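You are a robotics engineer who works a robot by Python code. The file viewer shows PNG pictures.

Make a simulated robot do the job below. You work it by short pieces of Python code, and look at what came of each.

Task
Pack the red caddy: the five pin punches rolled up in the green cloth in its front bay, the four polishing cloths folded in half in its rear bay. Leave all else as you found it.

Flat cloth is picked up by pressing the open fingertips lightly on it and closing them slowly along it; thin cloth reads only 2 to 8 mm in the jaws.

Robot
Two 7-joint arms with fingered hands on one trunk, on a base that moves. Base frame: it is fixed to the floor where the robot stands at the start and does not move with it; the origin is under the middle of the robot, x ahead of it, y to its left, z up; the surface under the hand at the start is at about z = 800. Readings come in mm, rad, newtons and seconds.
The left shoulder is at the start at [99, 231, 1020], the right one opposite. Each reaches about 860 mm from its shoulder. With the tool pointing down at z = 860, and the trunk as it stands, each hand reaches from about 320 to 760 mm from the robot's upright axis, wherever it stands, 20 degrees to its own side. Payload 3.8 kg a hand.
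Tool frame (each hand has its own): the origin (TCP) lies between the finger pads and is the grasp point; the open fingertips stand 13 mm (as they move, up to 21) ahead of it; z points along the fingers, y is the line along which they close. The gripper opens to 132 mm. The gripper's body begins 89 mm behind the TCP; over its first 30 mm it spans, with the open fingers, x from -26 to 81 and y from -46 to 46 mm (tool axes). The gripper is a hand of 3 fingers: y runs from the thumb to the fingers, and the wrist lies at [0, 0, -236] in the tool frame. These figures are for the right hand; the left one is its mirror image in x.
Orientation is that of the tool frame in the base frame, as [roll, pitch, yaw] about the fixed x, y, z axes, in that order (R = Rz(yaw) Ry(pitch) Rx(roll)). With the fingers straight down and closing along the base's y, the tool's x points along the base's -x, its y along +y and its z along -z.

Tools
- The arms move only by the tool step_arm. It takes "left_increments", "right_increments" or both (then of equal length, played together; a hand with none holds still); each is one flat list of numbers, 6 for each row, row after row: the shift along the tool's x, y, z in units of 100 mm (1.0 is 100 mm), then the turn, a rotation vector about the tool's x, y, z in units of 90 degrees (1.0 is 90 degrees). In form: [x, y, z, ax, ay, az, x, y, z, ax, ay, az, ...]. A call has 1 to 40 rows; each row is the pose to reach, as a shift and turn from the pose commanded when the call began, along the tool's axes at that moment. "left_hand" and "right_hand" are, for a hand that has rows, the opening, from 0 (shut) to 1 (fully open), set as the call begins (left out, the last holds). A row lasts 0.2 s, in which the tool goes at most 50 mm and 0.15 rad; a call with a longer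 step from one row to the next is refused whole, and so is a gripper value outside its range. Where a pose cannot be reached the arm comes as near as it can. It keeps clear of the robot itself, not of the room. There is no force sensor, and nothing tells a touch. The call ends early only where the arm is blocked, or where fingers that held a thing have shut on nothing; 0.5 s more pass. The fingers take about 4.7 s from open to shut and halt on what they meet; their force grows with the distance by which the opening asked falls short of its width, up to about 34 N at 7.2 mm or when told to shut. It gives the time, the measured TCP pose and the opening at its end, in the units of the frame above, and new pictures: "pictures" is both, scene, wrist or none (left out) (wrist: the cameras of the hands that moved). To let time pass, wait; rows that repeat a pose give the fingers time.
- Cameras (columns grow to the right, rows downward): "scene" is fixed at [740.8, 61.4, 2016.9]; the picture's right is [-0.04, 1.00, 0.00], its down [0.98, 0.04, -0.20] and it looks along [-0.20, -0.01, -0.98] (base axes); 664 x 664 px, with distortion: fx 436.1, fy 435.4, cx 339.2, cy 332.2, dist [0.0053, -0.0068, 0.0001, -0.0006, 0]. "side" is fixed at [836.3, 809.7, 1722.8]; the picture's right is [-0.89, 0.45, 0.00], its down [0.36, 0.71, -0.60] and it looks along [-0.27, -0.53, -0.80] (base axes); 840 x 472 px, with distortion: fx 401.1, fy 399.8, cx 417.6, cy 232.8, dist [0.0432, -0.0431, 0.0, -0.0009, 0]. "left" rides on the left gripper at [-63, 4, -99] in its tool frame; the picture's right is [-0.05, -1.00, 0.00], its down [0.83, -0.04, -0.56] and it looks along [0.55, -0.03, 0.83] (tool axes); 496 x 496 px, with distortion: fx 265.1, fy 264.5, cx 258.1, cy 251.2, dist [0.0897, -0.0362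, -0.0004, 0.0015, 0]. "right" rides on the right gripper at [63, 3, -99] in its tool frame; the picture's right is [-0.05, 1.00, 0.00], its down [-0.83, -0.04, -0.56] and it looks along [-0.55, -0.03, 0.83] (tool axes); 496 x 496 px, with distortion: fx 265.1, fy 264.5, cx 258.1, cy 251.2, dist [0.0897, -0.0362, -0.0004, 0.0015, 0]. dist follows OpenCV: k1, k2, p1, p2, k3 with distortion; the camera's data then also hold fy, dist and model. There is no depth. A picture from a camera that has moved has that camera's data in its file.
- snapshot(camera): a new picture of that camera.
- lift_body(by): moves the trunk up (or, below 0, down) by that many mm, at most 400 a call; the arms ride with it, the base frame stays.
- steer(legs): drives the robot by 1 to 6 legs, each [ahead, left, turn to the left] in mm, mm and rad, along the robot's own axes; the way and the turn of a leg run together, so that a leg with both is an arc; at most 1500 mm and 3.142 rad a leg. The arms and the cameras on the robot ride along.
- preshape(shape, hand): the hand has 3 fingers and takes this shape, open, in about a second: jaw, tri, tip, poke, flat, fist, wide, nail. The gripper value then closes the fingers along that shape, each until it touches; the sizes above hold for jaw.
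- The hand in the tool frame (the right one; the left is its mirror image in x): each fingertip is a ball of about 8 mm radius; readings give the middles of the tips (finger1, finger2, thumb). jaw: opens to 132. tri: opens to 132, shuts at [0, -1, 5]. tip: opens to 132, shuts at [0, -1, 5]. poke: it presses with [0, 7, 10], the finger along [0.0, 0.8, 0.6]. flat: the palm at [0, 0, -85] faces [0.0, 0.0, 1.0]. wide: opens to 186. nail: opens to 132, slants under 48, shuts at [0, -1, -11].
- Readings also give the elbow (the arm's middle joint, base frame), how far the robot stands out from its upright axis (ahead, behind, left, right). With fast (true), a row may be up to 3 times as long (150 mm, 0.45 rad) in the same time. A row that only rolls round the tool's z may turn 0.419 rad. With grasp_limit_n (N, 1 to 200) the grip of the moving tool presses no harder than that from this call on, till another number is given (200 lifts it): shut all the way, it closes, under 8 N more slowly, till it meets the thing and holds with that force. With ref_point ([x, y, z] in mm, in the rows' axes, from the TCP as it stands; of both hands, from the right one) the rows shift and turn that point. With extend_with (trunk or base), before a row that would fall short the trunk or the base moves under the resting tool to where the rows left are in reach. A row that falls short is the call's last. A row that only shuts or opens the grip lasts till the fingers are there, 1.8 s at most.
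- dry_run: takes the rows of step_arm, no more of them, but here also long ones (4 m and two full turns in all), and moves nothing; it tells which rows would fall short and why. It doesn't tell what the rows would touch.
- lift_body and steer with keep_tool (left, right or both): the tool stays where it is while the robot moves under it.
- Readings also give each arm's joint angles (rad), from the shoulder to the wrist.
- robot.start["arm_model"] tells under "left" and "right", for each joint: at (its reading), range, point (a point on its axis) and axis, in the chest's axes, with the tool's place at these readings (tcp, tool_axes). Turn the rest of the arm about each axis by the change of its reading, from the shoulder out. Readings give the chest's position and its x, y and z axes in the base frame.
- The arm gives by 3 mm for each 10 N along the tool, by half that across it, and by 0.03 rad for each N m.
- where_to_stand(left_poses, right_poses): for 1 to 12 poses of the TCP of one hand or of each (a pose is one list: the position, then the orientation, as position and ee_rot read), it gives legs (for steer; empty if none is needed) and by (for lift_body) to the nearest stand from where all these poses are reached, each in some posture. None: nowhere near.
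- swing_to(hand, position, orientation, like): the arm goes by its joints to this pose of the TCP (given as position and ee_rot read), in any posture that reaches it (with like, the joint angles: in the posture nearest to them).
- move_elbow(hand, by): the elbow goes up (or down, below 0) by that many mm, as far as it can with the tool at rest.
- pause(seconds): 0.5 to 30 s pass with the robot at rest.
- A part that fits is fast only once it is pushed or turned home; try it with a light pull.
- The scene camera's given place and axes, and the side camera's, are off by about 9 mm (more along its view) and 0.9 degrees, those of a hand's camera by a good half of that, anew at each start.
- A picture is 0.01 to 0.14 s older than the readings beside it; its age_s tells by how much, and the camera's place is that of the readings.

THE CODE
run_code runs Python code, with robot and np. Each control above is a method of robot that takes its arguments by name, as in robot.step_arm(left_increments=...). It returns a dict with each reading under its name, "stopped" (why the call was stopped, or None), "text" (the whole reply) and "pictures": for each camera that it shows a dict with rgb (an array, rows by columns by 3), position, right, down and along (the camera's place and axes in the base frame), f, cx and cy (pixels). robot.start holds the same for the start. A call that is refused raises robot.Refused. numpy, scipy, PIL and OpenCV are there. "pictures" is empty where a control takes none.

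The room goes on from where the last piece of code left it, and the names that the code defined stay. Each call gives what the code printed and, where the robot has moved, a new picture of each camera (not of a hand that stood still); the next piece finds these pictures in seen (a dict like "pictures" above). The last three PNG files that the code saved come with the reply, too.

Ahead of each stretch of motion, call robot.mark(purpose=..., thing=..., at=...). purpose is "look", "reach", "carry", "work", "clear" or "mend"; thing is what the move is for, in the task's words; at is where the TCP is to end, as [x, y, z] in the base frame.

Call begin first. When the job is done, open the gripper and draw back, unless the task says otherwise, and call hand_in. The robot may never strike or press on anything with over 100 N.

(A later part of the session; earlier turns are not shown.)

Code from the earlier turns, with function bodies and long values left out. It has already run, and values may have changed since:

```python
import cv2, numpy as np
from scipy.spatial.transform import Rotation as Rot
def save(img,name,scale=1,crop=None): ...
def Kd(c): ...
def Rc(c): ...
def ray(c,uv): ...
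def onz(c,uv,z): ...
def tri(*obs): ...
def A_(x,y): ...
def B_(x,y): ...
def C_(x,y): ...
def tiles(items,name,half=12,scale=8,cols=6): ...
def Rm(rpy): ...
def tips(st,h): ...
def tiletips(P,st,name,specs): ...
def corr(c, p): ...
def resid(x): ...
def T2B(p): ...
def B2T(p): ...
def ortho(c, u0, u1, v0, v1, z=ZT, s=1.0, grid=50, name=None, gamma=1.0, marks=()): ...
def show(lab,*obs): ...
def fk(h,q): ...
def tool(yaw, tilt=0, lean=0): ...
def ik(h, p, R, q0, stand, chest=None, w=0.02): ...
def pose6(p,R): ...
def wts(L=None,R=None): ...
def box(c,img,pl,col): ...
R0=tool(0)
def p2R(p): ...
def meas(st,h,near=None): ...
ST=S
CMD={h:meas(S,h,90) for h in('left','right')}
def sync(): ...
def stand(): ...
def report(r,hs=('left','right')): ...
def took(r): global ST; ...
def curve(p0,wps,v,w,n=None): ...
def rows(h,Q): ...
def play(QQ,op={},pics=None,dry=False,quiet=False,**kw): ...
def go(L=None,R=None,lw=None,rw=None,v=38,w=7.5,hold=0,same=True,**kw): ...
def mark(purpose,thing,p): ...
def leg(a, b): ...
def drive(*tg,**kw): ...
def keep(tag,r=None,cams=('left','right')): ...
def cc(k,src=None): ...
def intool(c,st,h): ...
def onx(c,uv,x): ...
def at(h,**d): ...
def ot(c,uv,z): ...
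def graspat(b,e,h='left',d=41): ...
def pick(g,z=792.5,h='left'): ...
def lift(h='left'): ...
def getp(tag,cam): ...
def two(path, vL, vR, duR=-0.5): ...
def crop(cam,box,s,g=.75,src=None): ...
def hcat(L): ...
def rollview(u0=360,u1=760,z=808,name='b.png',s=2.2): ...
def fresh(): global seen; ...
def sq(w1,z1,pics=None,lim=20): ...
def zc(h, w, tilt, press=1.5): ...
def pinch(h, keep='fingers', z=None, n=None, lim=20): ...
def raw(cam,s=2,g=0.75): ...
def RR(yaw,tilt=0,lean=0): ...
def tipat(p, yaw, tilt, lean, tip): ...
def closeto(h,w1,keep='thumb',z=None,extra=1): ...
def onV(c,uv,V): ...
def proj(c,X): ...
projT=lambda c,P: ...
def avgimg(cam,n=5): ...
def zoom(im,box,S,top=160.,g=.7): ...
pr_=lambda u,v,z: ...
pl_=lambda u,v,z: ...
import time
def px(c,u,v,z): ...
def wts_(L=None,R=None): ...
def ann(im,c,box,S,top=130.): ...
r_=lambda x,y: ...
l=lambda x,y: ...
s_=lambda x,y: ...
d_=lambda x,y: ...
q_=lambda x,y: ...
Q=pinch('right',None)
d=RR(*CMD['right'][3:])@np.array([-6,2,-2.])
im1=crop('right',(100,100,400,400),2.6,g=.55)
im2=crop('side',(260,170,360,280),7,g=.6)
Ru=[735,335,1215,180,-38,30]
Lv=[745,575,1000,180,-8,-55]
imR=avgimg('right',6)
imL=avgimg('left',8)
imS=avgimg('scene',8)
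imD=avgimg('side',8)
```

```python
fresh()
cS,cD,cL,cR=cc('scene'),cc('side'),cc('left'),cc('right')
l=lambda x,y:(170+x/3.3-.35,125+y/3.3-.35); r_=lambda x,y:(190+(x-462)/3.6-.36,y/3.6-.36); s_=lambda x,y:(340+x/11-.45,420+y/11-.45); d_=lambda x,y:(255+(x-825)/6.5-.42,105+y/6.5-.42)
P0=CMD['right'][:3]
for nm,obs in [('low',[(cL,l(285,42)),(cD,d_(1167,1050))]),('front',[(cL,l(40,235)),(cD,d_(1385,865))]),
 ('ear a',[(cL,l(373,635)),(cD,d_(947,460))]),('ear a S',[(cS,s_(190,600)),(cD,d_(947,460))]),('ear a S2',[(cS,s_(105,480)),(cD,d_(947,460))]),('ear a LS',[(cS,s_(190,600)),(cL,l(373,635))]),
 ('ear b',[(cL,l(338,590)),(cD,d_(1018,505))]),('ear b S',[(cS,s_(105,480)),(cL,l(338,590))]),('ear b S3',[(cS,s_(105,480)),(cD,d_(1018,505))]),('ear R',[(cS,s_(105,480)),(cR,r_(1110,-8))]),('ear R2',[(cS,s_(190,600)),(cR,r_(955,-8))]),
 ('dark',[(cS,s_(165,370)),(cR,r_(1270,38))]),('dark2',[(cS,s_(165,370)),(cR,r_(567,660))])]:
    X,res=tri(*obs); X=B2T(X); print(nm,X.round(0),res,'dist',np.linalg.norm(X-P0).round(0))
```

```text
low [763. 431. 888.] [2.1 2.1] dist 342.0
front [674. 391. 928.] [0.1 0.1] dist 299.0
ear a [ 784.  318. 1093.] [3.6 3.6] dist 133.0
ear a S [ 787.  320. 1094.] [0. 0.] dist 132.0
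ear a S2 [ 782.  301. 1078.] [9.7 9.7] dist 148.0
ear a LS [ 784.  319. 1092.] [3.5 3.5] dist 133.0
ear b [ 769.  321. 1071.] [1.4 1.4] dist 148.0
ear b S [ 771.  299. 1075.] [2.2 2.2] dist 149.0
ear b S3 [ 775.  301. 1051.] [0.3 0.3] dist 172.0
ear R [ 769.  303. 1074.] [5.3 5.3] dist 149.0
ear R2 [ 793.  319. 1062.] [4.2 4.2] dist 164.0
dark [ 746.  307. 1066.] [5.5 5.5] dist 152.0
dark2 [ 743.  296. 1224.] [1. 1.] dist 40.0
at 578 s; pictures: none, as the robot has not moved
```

```python
k=np.linspace(0,1,14)[1:]; k=k*k*(3-2*k)*.6+k*.4
Q=np.array([at('right',yaw=180-165*t) for t in k])
print(np.diff(np.r_[180,Q[:,3]]).min())
mark('mend','green cloth',CMD['right'])
play({'right':Q})
time.sleep(2)
fresh()
imR=avgimg('right',4); imL=avgimg('left',6); imS=avgimg('scene',6); imD=avgimg('side',6)
save(hcat([zoom(imL,(150,100,330,490),2.8,top=100.,g=.8),zoom(imR,(0,0,496,496),2.2,top=130.,g=.8)]),'a.png')
save(hcat([zoom(imS,(330,410,425,495),9,top=150.,g=.8),zoom(imD,(245,95,360,285),5.5,top=150.,g=.8)]),'c.png')
```

```text
-16.47746927628586
t 581.5 stopped None
  right [ 735.2  334.5 1215.    15.1  -37.8   30. ] off [ 0.2 -0.5  0.   0.1  0.2  0. ] w 0.0 tips [[12.2, 1.4, 6.4], [-12.1, 3.0, 5.9], [0.7, -3.6, 4.0]]
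at 584 s; pictures: scene, right, side, a.png, c.png
```

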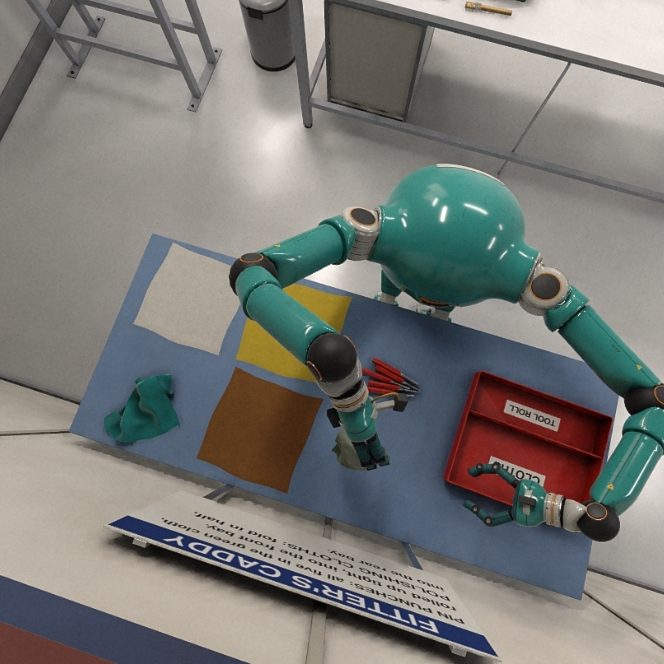

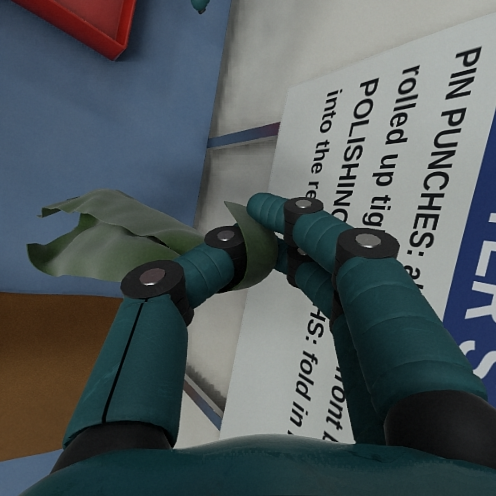

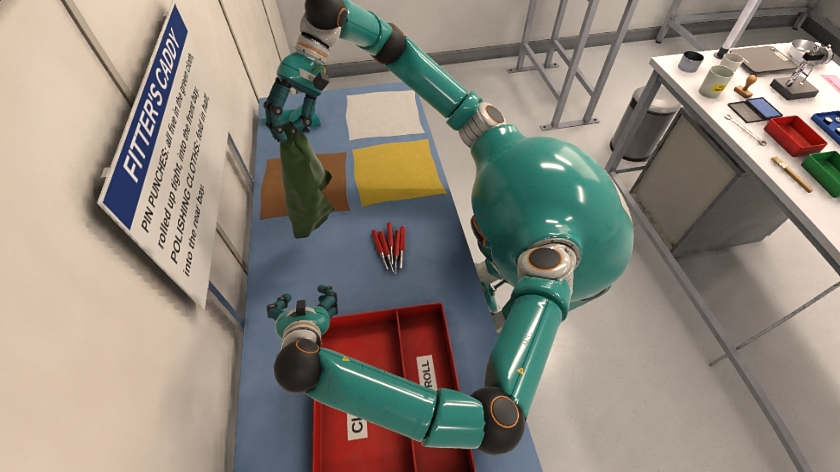

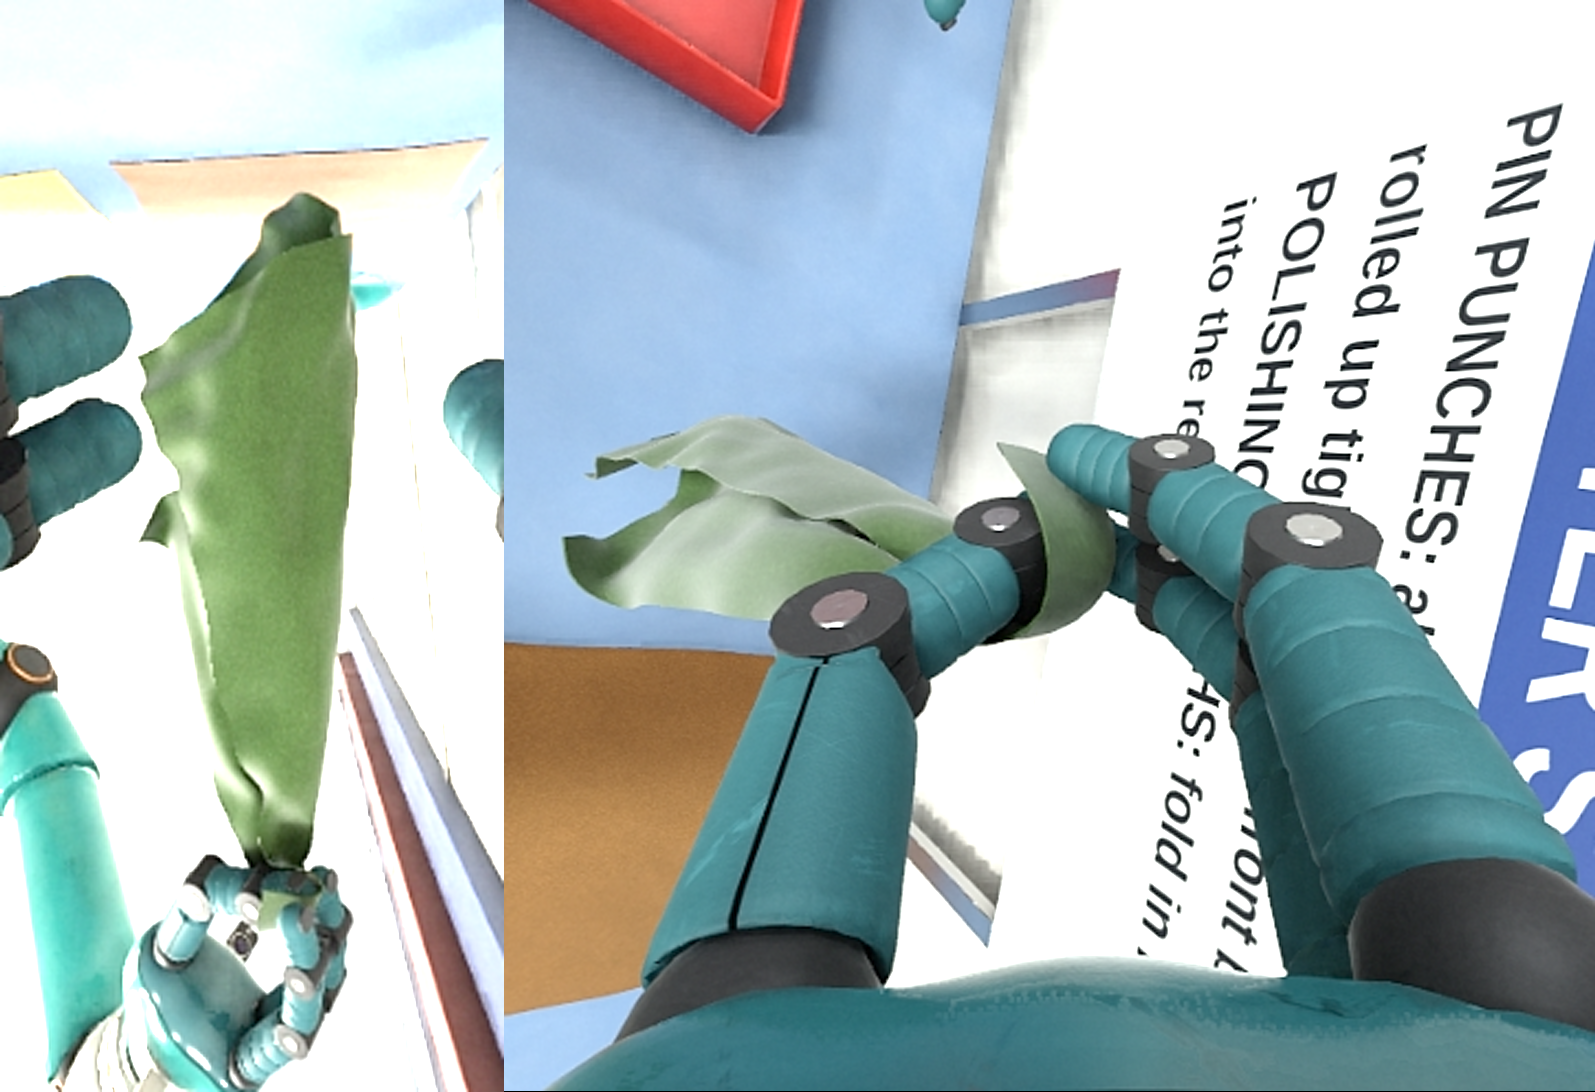

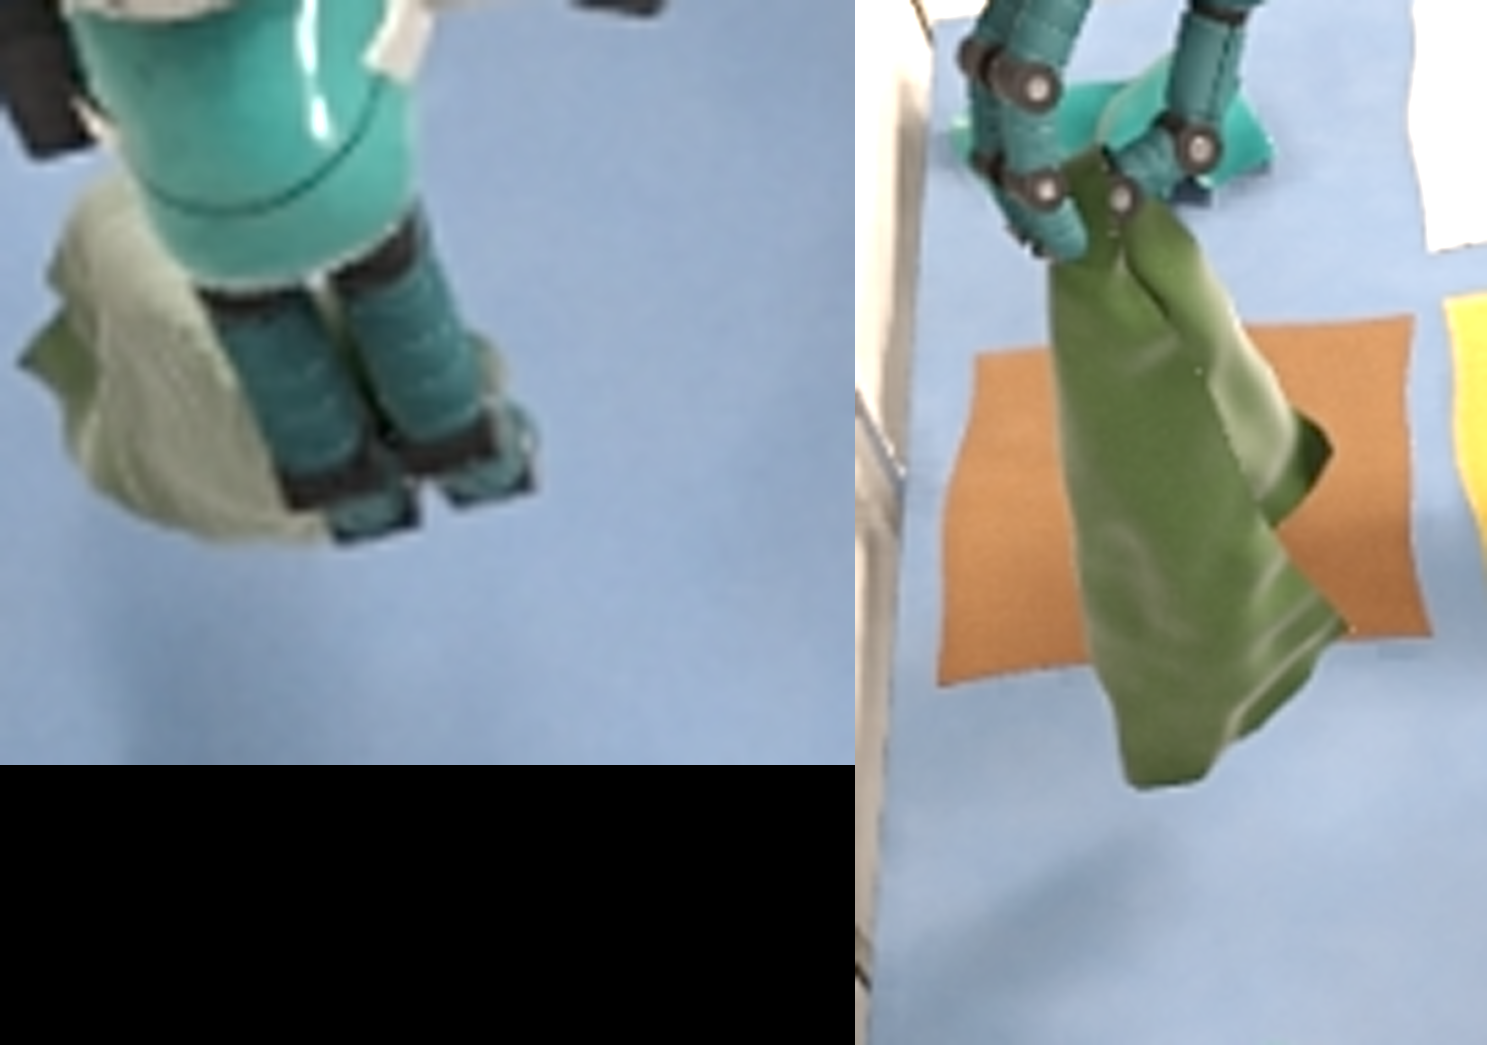

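```python
fresh()
cS,cD,cL,cR=cc('scene'),cc('side'),cc('left'),cc('right')
l=lambda x,y:(150+x/2.8-.32,100+y/2.8-.32); r_=lambda x,y:((x-504)/2.2-.27,y/2.2-.27); s_=lambda x,y:(330+x/9-.45,410+y/9-.45); d_=lambda x,y:(245+(x-855)/5.5-.41,95+y/5.5-.41)
P0=CMD['right'][:3]
for nm,obs in [('ear1',[(cL,l(140,357)),(cD,d_(1352,630))]),('ear1 R',[(cL,l(140,357)),(cR,r_(587,476))]),('ear2',[(cL,l(141,540)),(cD,d_(1335,450))]),('ear2 R',[(cL,l(141,540)),(cR,r_(563,538))]),('ear2 RD',[(cD,d_(1335,450)),(cR,r_(563,538))]),
 ('rear',[(cL,l(351,235)),(cD,d_(1135,788))]),('low',[(cL,l(302,193)),(cS,s_(20,360))])]:
    X,res=tri(*obs); X=B2T(X); print(nm,X.round(0),res,'dist',np.linalg.norm(X-P0).round(0))
imR=avgimg('right',6); imL=avgimg('left',8); imD=avgimg('side',8)
save(hcat([zoom(imL,(185,200,265,330),7.5,top=100.,g=.8),zoom(imR,(15,175,175,295),6,top=130.,g=.8)]),'a.png')
```

```text
ear1 [678. 321. 955.] [0.3 0.3] dist 266.0
ear1 R [680. 315. 955.] [3.2 3.2] dist 267.0
ear2 [ 667.  300. 1048.] [1. 1.] dist 184.0
ear2 R [ 668.  299. 1048.] [2.5 2.5] dist 183.0
ear2 RD [ 669.  299. 1047.] [1.4 1.4] dist 184.0
rear [785. 360. 915.] [0.8 0.8] dist 305.0
low [771. 258. 860.] [1. 1.] dist 365.0
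at 584 s; pictures: a.png
```

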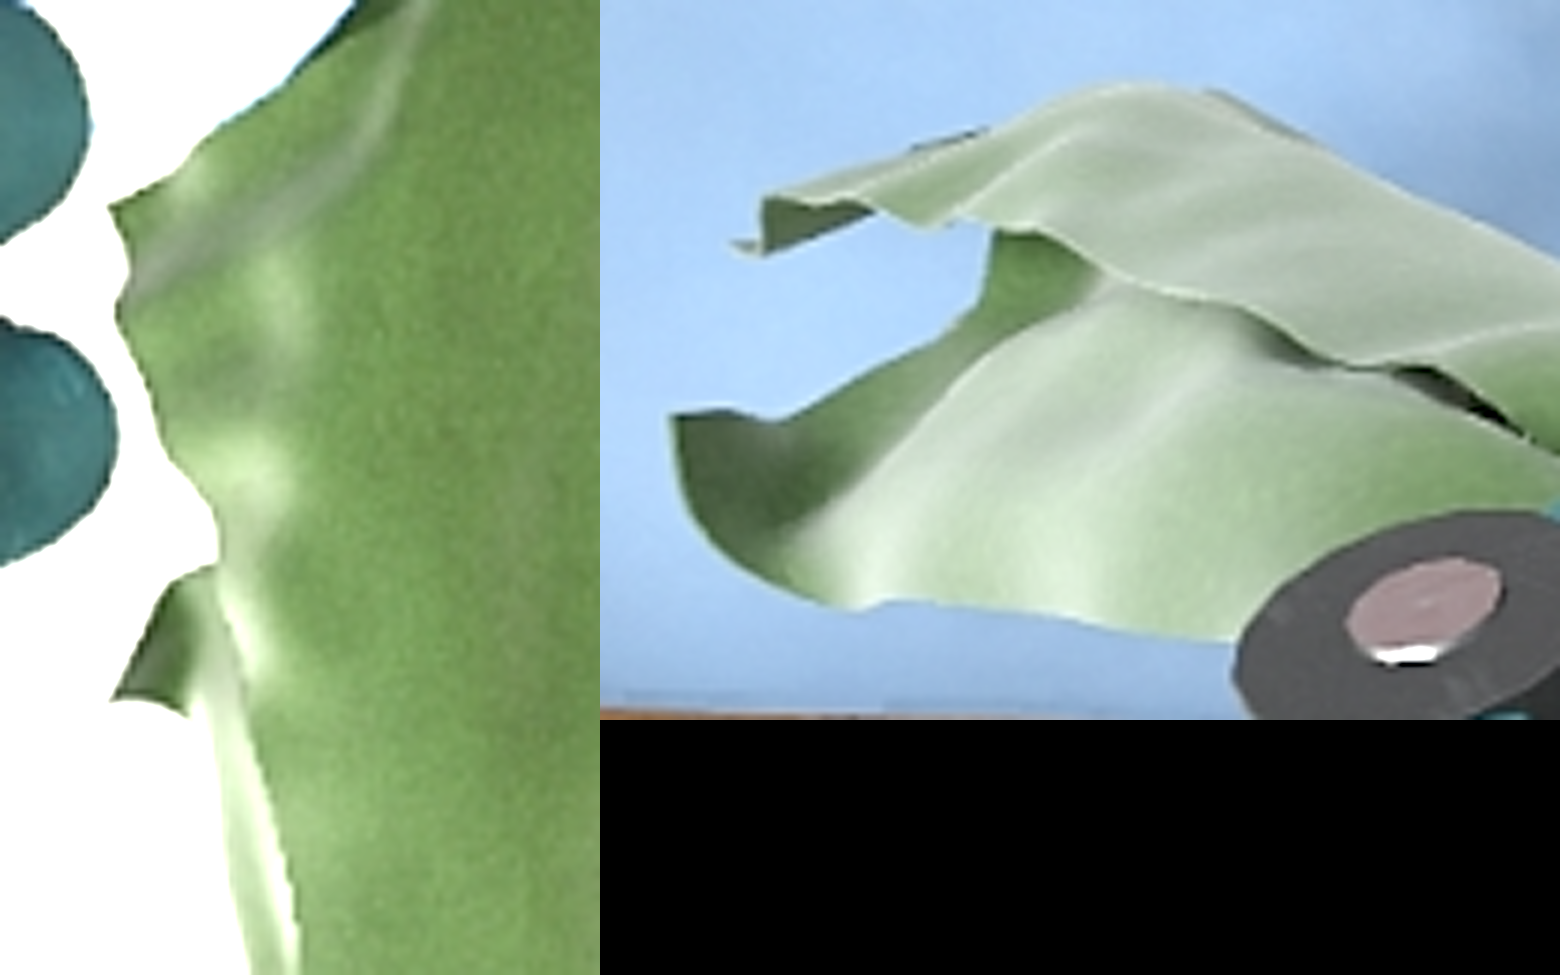

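```python
l2=lambda x,y:(185+x/7.5-.43,200+y/7.5-.43); r2=lambda x,y:(15+(x-600)/6-.42,175+y/6-.42)
def epi(cA,a,cB,poly):
    # best match of pixel a (camera A) on a polyline in camera B
    P=np.array(poly,float); S=np.vstack([np.linspace(P[i],P[i+1],25) for i in range(len(P)-1)])
    out=[tri((cA,a),(cB,s)) for s in S]; i=int(np.argmin([o[1][0] for o in out])); return B2T(out[i][0]).round(0),out[i][1][0]
lowedge=[r2(*p) for p in [(670,415),(725,408),(775,422),(850,370),(930,340),(975,305),(993,232)]]
upedge=[r2(*p) for p in [(670,415),(680,500),(740,570),(850,608),(890,598),(1050,618),(1230,640)]]
for p in [(113,700),(140,645),(165,590),(190,575),(215,565)]: print('low',epi(cL,l2(*p),cR,lowedge))
for p in [(150,700),(190,715)]: print('up',epi(cL,l2(*p),cR,upedge))
outer=[r2(*p) for p in [(735,243),(765,200),(850,197),(935,225),(1040,232),(1130,285),(1240,310),(1350,365),(1440,370),(1530,440)]]
for p in [(160,430),(215,510),(222,600),(255,730),(290,850)]: print('outer',epi(cL,l2(*p),cR,outer))
def ori(zd,yd,near=180):
    z=np.array(zd,float); z/=np.linalg.norm(z); y=np.array(yd,float); y-=z*(y@z); y/=np.linalg.norm(y)
    yaw,lean,tilt=Rot.from_matrix(np.c_[np.cross(y,z),y,z]@R0.T).as_euler('zxy',degrees=True)
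    return [near+(yaw-near+180)%360-180,tilt,lean]
print(ori((.52,-.75,-.4),(-.82,-.57,0)))
```

```text
low (array([ 668.,  300., 1048.]), np.float64(2.7))
low (array([ 671.,  298., 1038.]), np.float64(0.2))
low (array([ 676.,  298., 1028.]), np.float64(0.0))
low (array([ 681.,  297., 1026.]), np.float64(0.0))
low (array([ 687.,  302., 1024.]), np.float64(0.0))
up (array([ 671.,  295., 1050.]), np.float64(0.0))
up (array([ 677.,  284., 1055.]), np.float64(0.0))
outer (array([683., 325., 997.]), np.float64(0.1))
outer (array([ 692.,  327., 1013.]), np.float64(0.1))
outer (array([ 692.,  327., 1029.]), np.float64(0.0))
outer (array([ 695.,  327., 1053.]), np.float64(0.1))
outer (array([ 700.,  328., 1075.]), np.float64(0.0))
[np.float64(239.95768534021715), np.float64(-52.43140797117254), np.float64(-48.822782357685284)]
at 584 s; pictures: none, as the robot has not moved
```

```python
o=ori((.62,-.64,-.45),(-.74,-.57,-.30),230); print(np.round(o,1))
zd=RR(*o)[:,2]; Tg=np.array([681,289,1039.])
Lg=np.r_[Tg,o]; Lpre=np.r_[Tg-60*zd,o]
go(L=[[660,470,1050,205,-30,-48],Lpre,Lg],v=30,dry=True)
```

```text
[226.3 -54.  -39.9]
15 rows: every row is in reach
left fingertips at the last pose, as now bent (base frame): [[706.0, 86.0, 1018.0], [705.0, 74.0, 1038.0], [765.0, 102.0, 1048.0]]
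at 584 s; pictures: scene, side
```

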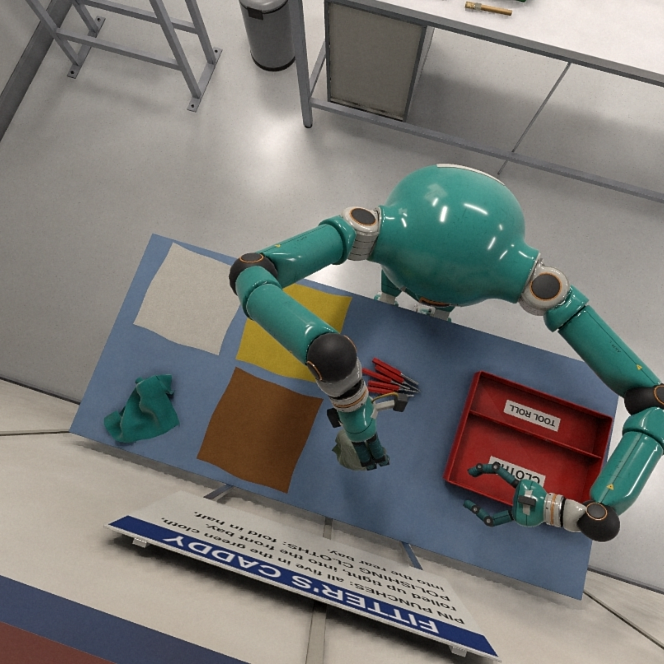

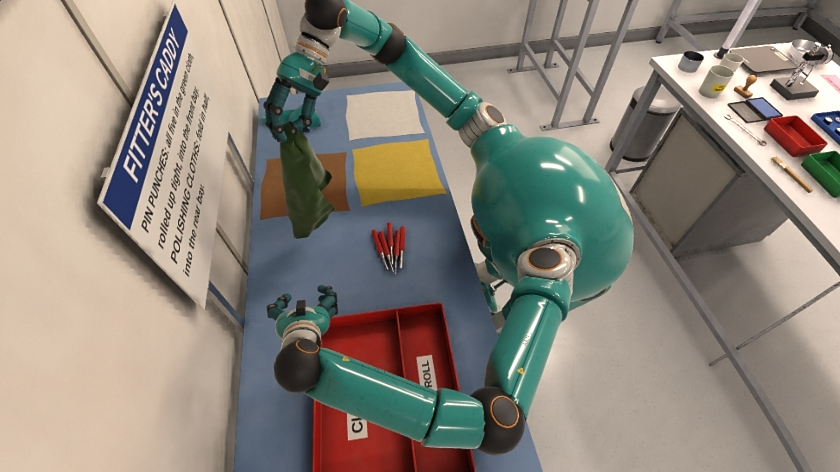

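```python
mark('mend','green cloth',Lg)
Lpre=np.r_[Tg-48*zd,o]
go(L=[[665,470,1050,205,-30,-48],np.r_[Tg-85*zd,o],Lpre],lw=30,v=30)
fresh(); cL2=cc('left')
pts={'tip':(668,300,1048),'lo':(681,297,1026),'up':(677,284,1055),'T':tuple(Tg+4.5*zd),'out':(695,327,1053)}
save(hcat([ann(avgimg('left',4),cL2,(100,80,420,400),3,top=120.),crop('side',(260,120,400,270),6,g=.6)]),'a.png')
```

```text
t 587.5 stopped None
  left [ 651.1  319.5 1061.1  226.1  -53.8  -39.9] off [-0.1 -0.3  0.5 -0.1  0.2  0. ] w 29.4 tips [[-11.4, 23.0, 5.0], [12.0, 22.8, 5.4], [0.0, -23.6, 4.9]]
at 588 s; pictures: scene, left, side, a.png
```

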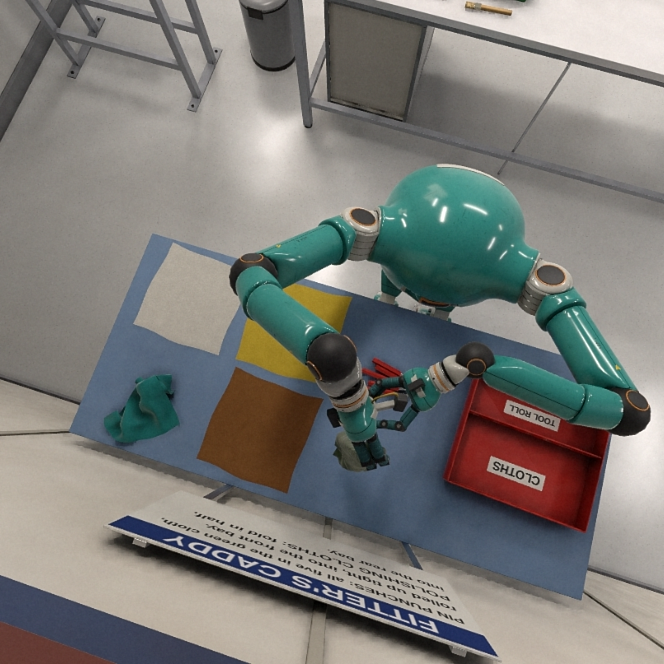

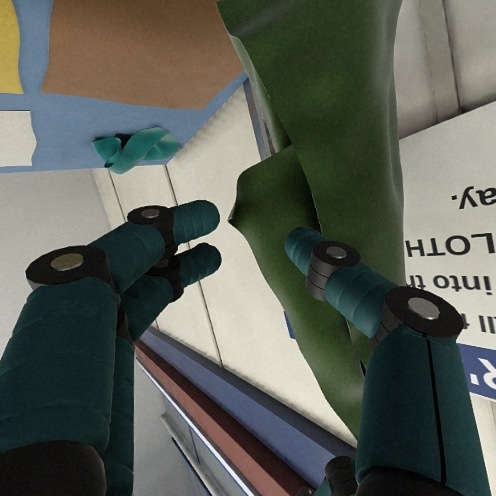

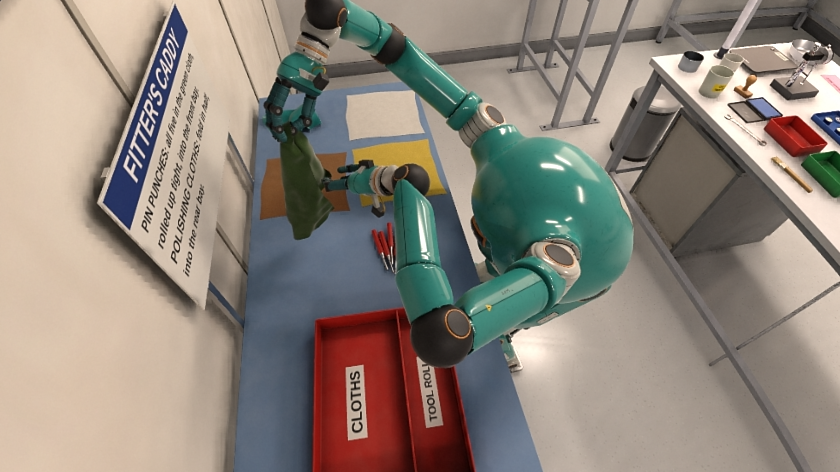

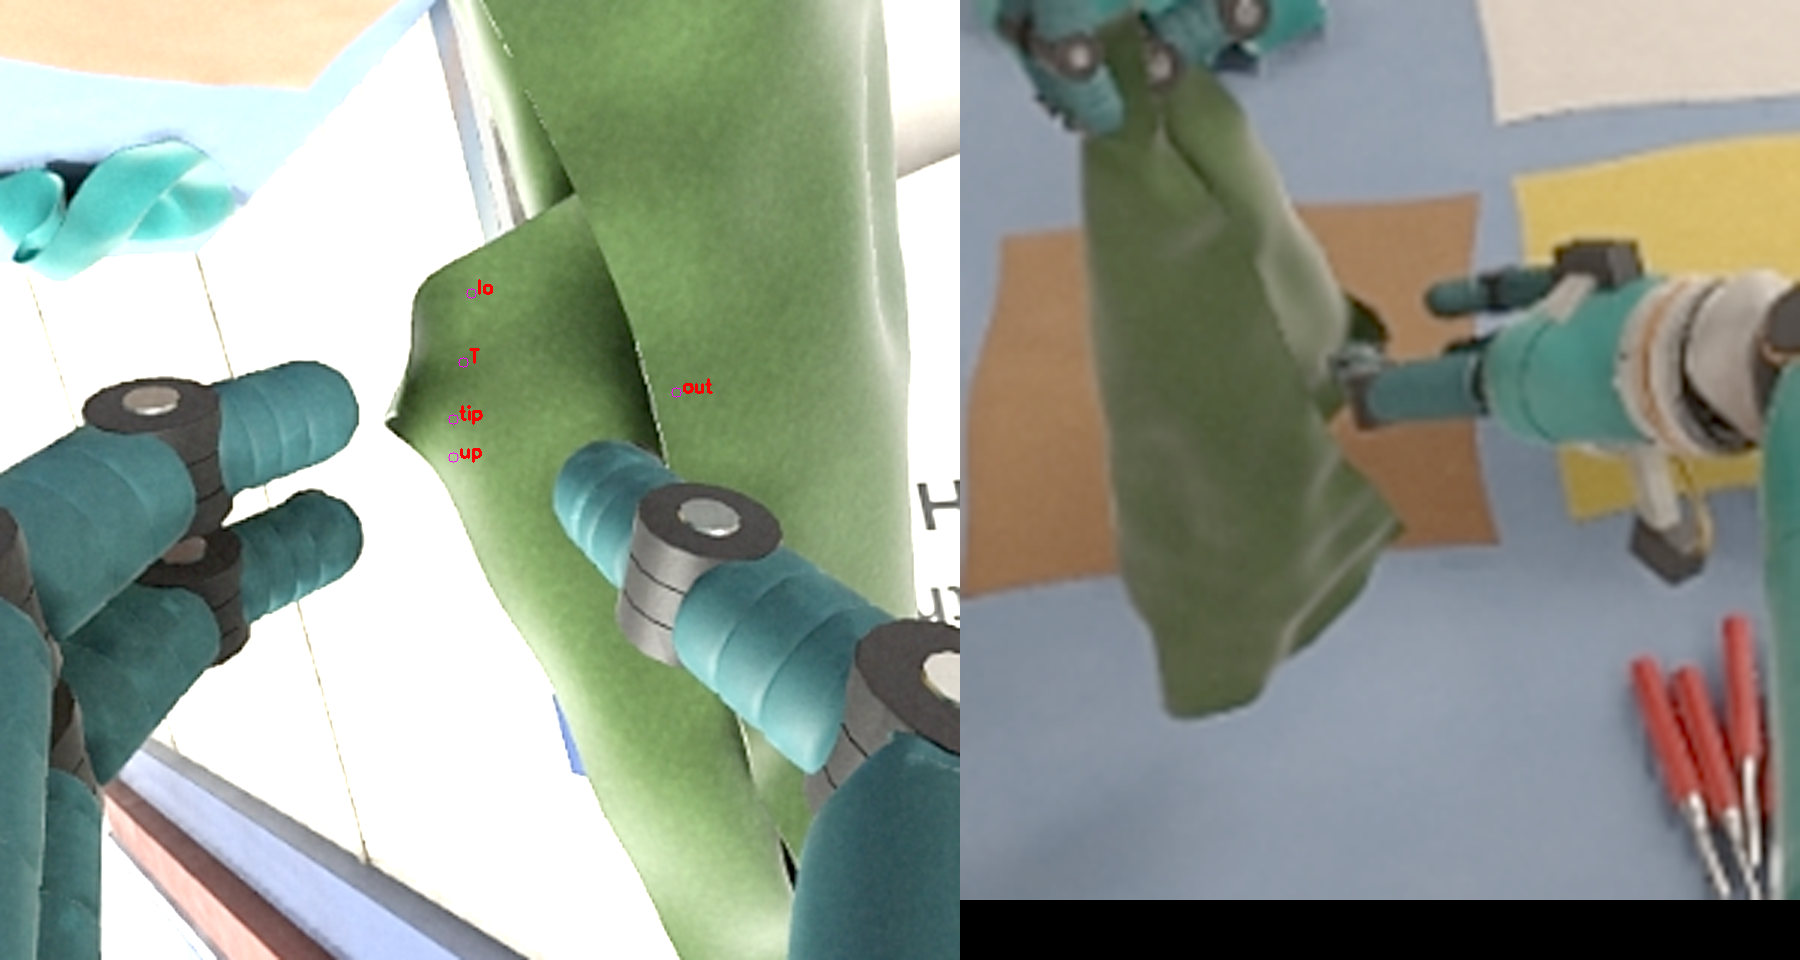

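```python
import inspect
fresh()
print(CMD, ST, Tg, Lg, zd)
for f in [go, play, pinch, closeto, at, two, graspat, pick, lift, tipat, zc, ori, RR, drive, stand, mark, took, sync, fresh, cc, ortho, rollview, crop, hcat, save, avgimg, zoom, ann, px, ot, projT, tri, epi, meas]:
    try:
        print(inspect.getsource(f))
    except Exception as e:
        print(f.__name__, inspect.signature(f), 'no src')
```

```text
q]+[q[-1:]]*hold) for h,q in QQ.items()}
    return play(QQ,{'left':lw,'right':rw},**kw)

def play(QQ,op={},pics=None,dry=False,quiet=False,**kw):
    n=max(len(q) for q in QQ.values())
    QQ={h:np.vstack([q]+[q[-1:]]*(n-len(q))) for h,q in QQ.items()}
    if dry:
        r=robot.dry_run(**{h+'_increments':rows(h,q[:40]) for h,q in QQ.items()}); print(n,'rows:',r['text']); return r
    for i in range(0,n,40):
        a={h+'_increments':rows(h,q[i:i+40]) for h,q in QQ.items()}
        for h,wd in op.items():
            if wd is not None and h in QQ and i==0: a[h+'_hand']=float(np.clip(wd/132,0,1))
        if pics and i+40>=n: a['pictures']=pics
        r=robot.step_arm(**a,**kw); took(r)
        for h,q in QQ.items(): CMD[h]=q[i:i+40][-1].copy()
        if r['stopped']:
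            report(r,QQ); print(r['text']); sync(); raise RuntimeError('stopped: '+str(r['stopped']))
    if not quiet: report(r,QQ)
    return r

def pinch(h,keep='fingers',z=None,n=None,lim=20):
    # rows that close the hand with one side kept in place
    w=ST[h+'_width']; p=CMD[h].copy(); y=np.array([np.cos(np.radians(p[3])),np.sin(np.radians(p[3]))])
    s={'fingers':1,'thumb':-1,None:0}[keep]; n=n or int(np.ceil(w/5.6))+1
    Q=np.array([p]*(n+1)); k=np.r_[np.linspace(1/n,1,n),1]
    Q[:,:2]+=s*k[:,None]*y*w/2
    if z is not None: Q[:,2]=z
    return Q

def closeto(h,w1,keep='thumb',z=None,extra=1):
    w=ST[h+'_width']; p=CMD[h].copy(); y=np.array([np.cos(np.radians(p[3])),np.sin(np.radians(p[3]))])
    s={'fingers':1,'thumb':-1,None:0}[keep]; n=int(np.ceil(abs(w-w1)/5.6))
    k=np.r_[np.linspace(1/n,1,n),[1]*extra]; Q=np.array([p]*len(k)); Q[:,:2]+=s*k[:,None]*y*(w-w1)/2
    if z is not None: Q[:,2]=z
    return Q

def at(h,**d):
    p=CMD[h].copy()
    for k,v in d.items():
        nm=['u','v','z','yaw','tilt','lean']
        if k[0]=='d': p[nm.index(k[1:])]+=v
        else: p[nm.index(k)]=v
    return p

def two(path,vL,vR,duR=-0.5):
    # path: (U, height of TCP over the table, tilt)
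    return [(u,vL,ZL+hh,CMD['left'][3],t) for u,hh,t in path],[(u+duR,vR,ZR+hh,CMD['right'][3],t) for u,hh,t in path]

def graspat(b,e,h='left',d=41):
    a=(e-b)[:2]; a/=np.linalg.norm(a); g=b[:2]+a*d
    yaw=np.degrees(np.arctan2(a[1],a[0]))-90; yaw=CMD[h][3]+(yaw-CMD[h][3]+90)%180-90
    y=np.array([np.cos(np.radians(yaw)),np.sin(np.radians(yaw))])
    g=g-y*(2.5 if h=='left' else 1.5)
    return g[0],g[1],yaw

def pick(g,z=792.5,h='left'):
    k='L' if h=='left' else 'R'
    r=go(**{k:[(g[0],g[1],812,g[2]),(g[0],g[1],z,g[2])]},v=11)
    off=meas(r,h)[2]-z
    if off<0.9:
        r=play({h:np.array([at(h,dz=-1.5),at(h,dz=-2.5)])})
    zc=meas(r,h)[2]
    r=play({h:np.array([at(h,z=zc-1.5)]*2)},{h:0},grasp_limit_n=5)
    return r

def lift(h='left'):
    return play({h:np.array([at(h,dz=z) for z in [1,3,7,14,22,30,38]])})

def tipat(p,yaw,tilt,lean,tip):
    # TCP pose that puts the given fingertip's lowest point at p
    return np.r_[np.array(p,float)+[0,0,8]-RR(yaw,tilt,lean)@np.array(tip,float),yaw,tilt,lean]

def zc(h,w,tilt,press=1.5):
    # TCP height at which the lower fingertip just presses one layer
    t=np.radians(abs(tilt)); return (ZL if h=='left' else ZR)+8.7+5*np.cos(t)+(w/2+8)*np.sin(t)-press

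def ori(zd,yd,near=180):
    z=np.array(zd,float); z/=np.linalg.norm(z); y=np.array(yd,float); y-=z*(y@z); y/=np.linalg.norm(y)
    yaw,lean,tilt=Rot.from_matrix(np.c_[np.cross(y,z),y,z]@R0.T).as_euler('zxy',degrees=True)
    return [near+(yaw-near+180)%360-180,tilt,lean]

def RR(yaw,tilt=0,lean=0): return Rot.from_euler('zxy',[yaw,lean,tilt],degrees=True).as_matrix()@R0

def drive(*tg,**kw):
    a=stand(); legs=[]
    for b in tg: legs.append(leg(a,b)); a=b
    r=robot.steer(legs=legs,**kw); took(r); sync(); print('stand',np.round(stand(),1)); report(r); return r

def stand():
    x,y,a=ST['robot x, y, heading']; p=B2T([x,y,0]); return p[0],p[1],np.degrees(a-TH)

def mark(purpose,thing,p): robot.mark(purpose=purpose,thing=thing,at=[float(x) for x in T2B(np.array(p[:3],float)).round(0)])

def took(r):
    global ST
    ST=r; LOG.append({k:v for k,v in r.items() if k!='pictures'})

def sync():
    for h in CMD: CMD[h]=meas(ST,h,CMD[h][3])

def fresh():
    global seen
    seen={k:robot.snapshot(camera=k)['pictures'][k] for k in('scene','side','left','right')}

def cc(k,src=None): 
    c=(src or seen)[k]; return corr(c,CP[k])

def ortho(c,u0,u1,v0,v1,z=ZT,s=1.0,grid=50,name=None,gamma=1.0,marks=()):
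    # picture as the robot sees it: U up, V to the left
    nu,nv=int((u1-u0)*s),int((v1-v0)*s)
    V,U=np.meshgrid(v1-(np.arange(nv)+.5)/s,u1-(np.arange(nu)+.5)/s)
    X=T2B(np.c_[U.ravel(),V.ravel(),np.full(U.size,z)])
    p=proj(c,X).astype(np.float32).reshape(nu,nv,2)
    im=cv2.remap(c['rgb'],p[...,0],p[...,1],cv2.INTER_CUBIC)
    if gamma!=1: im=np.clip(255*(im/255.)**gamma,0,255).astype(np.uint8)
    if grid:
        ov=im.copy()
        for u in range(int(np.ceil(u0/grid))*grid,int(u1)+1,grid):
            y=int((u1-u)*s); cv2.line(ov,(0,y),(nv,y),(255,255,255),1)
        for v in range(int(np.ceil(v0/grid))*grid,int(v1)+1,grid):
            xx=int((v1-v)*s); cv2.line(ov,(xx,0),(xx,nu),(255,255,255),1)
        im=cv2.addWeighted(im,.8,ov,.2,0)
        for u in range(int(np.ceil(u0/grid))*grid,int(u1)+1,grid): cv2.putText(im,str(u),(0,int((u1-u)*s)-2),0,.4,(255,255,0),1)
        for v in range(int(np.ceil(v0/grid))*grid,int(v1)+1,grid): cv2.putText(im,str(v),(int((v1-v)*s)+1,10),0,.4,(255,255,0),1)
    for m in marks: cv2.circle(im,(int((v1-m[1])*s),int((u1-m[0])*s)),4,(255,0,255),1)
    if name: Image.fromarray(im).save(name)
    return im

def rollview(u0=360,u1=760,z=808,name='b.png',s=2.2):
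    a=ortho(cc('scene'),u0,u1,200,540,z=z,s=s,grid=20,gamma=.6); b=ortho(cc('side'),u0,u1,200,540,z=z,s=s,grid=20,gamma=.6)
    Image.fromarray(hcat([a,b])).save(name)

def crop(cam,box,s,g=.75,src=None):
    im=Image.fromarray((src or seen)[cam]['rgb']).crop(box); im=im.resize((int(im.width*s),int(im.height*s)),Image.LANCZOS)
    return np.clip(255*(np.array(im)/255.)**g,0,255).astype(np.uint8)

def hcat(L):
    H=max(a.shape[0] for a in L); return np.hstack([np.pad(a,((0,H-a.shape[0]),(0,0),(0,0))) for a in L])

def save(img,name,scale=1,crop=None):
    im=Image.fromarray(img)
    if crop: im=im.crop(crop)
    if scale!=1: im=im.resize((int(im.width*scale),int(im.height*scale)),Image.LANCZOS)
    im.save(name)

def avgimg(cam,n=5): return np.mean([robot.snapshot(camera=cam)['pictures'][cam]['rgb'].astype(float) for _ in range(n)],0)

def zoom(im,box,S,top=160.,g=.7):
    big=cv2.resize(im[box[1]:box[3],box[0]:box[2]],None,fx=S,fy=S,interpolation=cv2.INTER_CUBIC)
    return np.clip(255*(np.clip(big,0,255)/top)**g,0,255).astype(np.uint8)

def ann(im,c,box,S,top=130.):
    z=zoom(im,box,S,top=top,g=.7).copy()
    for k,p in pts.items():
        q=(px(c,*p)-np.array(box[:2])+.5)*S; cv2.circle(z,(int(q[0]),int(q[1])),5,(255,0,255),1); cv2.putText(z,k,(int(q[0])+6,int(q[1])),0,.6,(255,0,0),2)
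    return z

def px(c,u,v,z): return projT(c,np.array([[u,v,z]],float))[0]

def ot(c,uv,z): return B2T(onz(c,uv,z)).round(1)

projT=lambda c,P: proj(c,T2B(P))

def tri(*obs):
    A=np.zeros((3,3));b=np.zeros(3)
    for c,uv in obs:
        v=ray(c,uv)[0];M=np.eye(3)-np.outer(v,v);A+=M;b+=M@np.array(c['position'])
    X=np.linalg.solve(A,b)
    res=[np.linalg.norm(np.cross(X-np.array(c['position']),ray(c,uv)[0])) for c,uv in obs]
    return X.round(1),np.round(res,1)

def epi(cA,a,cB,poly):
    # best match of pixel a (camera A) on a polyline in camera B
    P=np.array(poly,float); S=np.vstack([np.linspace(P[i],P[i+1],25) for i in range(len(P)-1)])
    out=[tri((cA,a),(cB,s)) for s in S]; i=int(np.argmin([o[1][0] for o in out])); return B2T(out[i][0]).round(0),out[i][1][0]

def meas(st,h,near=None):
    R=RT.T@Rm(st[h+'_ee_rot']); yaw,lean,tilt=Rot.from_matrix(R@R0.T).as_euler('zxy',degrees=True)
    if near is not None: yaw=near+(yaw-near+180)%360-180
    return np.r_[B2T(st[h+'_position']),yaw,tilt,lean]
at 588 s; pictures: none, as the robot has not moved
```

```python
print(CMD, Tg, Lg, zd)
print({k:v for k,v in ST.items() if k not in('pictures','text')})
save(hcat([crop('left',(0,0,496,496),2,g=.7),crop('right',(0,0,496,496),2,g=.7)]),'a.png')
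save(hcat([crop('scene',(250,100,664,500),2.2,g=.7)]),'b.png')
save(crop('side',(200,0,700,472),2,g=.7),'c.png')
```

```text
{'left': array([ 651.18778289,  319.77390153, 1060.63789952,  226.2796054 ,  -54.02761295,  -39.875606  ]), 'right': array([ 735.,  335., 1215.,   15.,  -38.,   30.])} [ 681.  289. 1039.] [ 681.          289.         1039.          226.2796054   -54.02761295  -39.875606  ] [ 0.62108786 -0.64112295 -0.45078957]
{'stopped': None, 'time': 587.5, 'left_position': [713.1, 132.0, 1061.1], 'left_ee_rot': [-2.578, -1.005, -1.718], 'left_width': 29.4, 'left_shape': 'jaw', 'left_fingertips': [[-11.4, 23.0, 5.0], [12.0, 22.8, 5.4], [0.0, -23.6, 4.9]], 'left_joint angles': [2.491, 1.091, -1.274, 2.213, -2.028, 0.986, 2.454], 'left_elbow': [704.1, 601.1, 1149.0], 'right_position': [798.2, 123.9, 1214.9], 'right_ee_rot': [2.348, -0.223, 1.841], 'right_width': 0.0, 'right_shape': 'jaw', 'right_fingertips': [[12.2, 1.4, 6.4], [-12.1, 3.0, 5.9], [0.7, -3.6, 4.0]], 'right_joint angles': [2.688, 1.141, -1.183, 1.428, 1.869, -1.395, 0.599], 'right_elbow': [467.9, -114.1, 1195.0], "left joints allow a turn about the tool's z of": [5.585, -1.396], 'trunk travel left (down, up)': [-299.0, 183.0], 'robot x, y, heading': [259.1, 337.7, -0.272], 'stands out': [600.0, 290.0, 440.0, 450.0], 'chest position': [311.6, 324.5, 1000.1], 'chest axes': [[0.8109, -0.2275, -0.5391], [0.2701, 0.9628, 0.0001], [0.519, -0.1457, 0.8422]]}
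at 588 s; pictures: a.png, b.png, c.png
```

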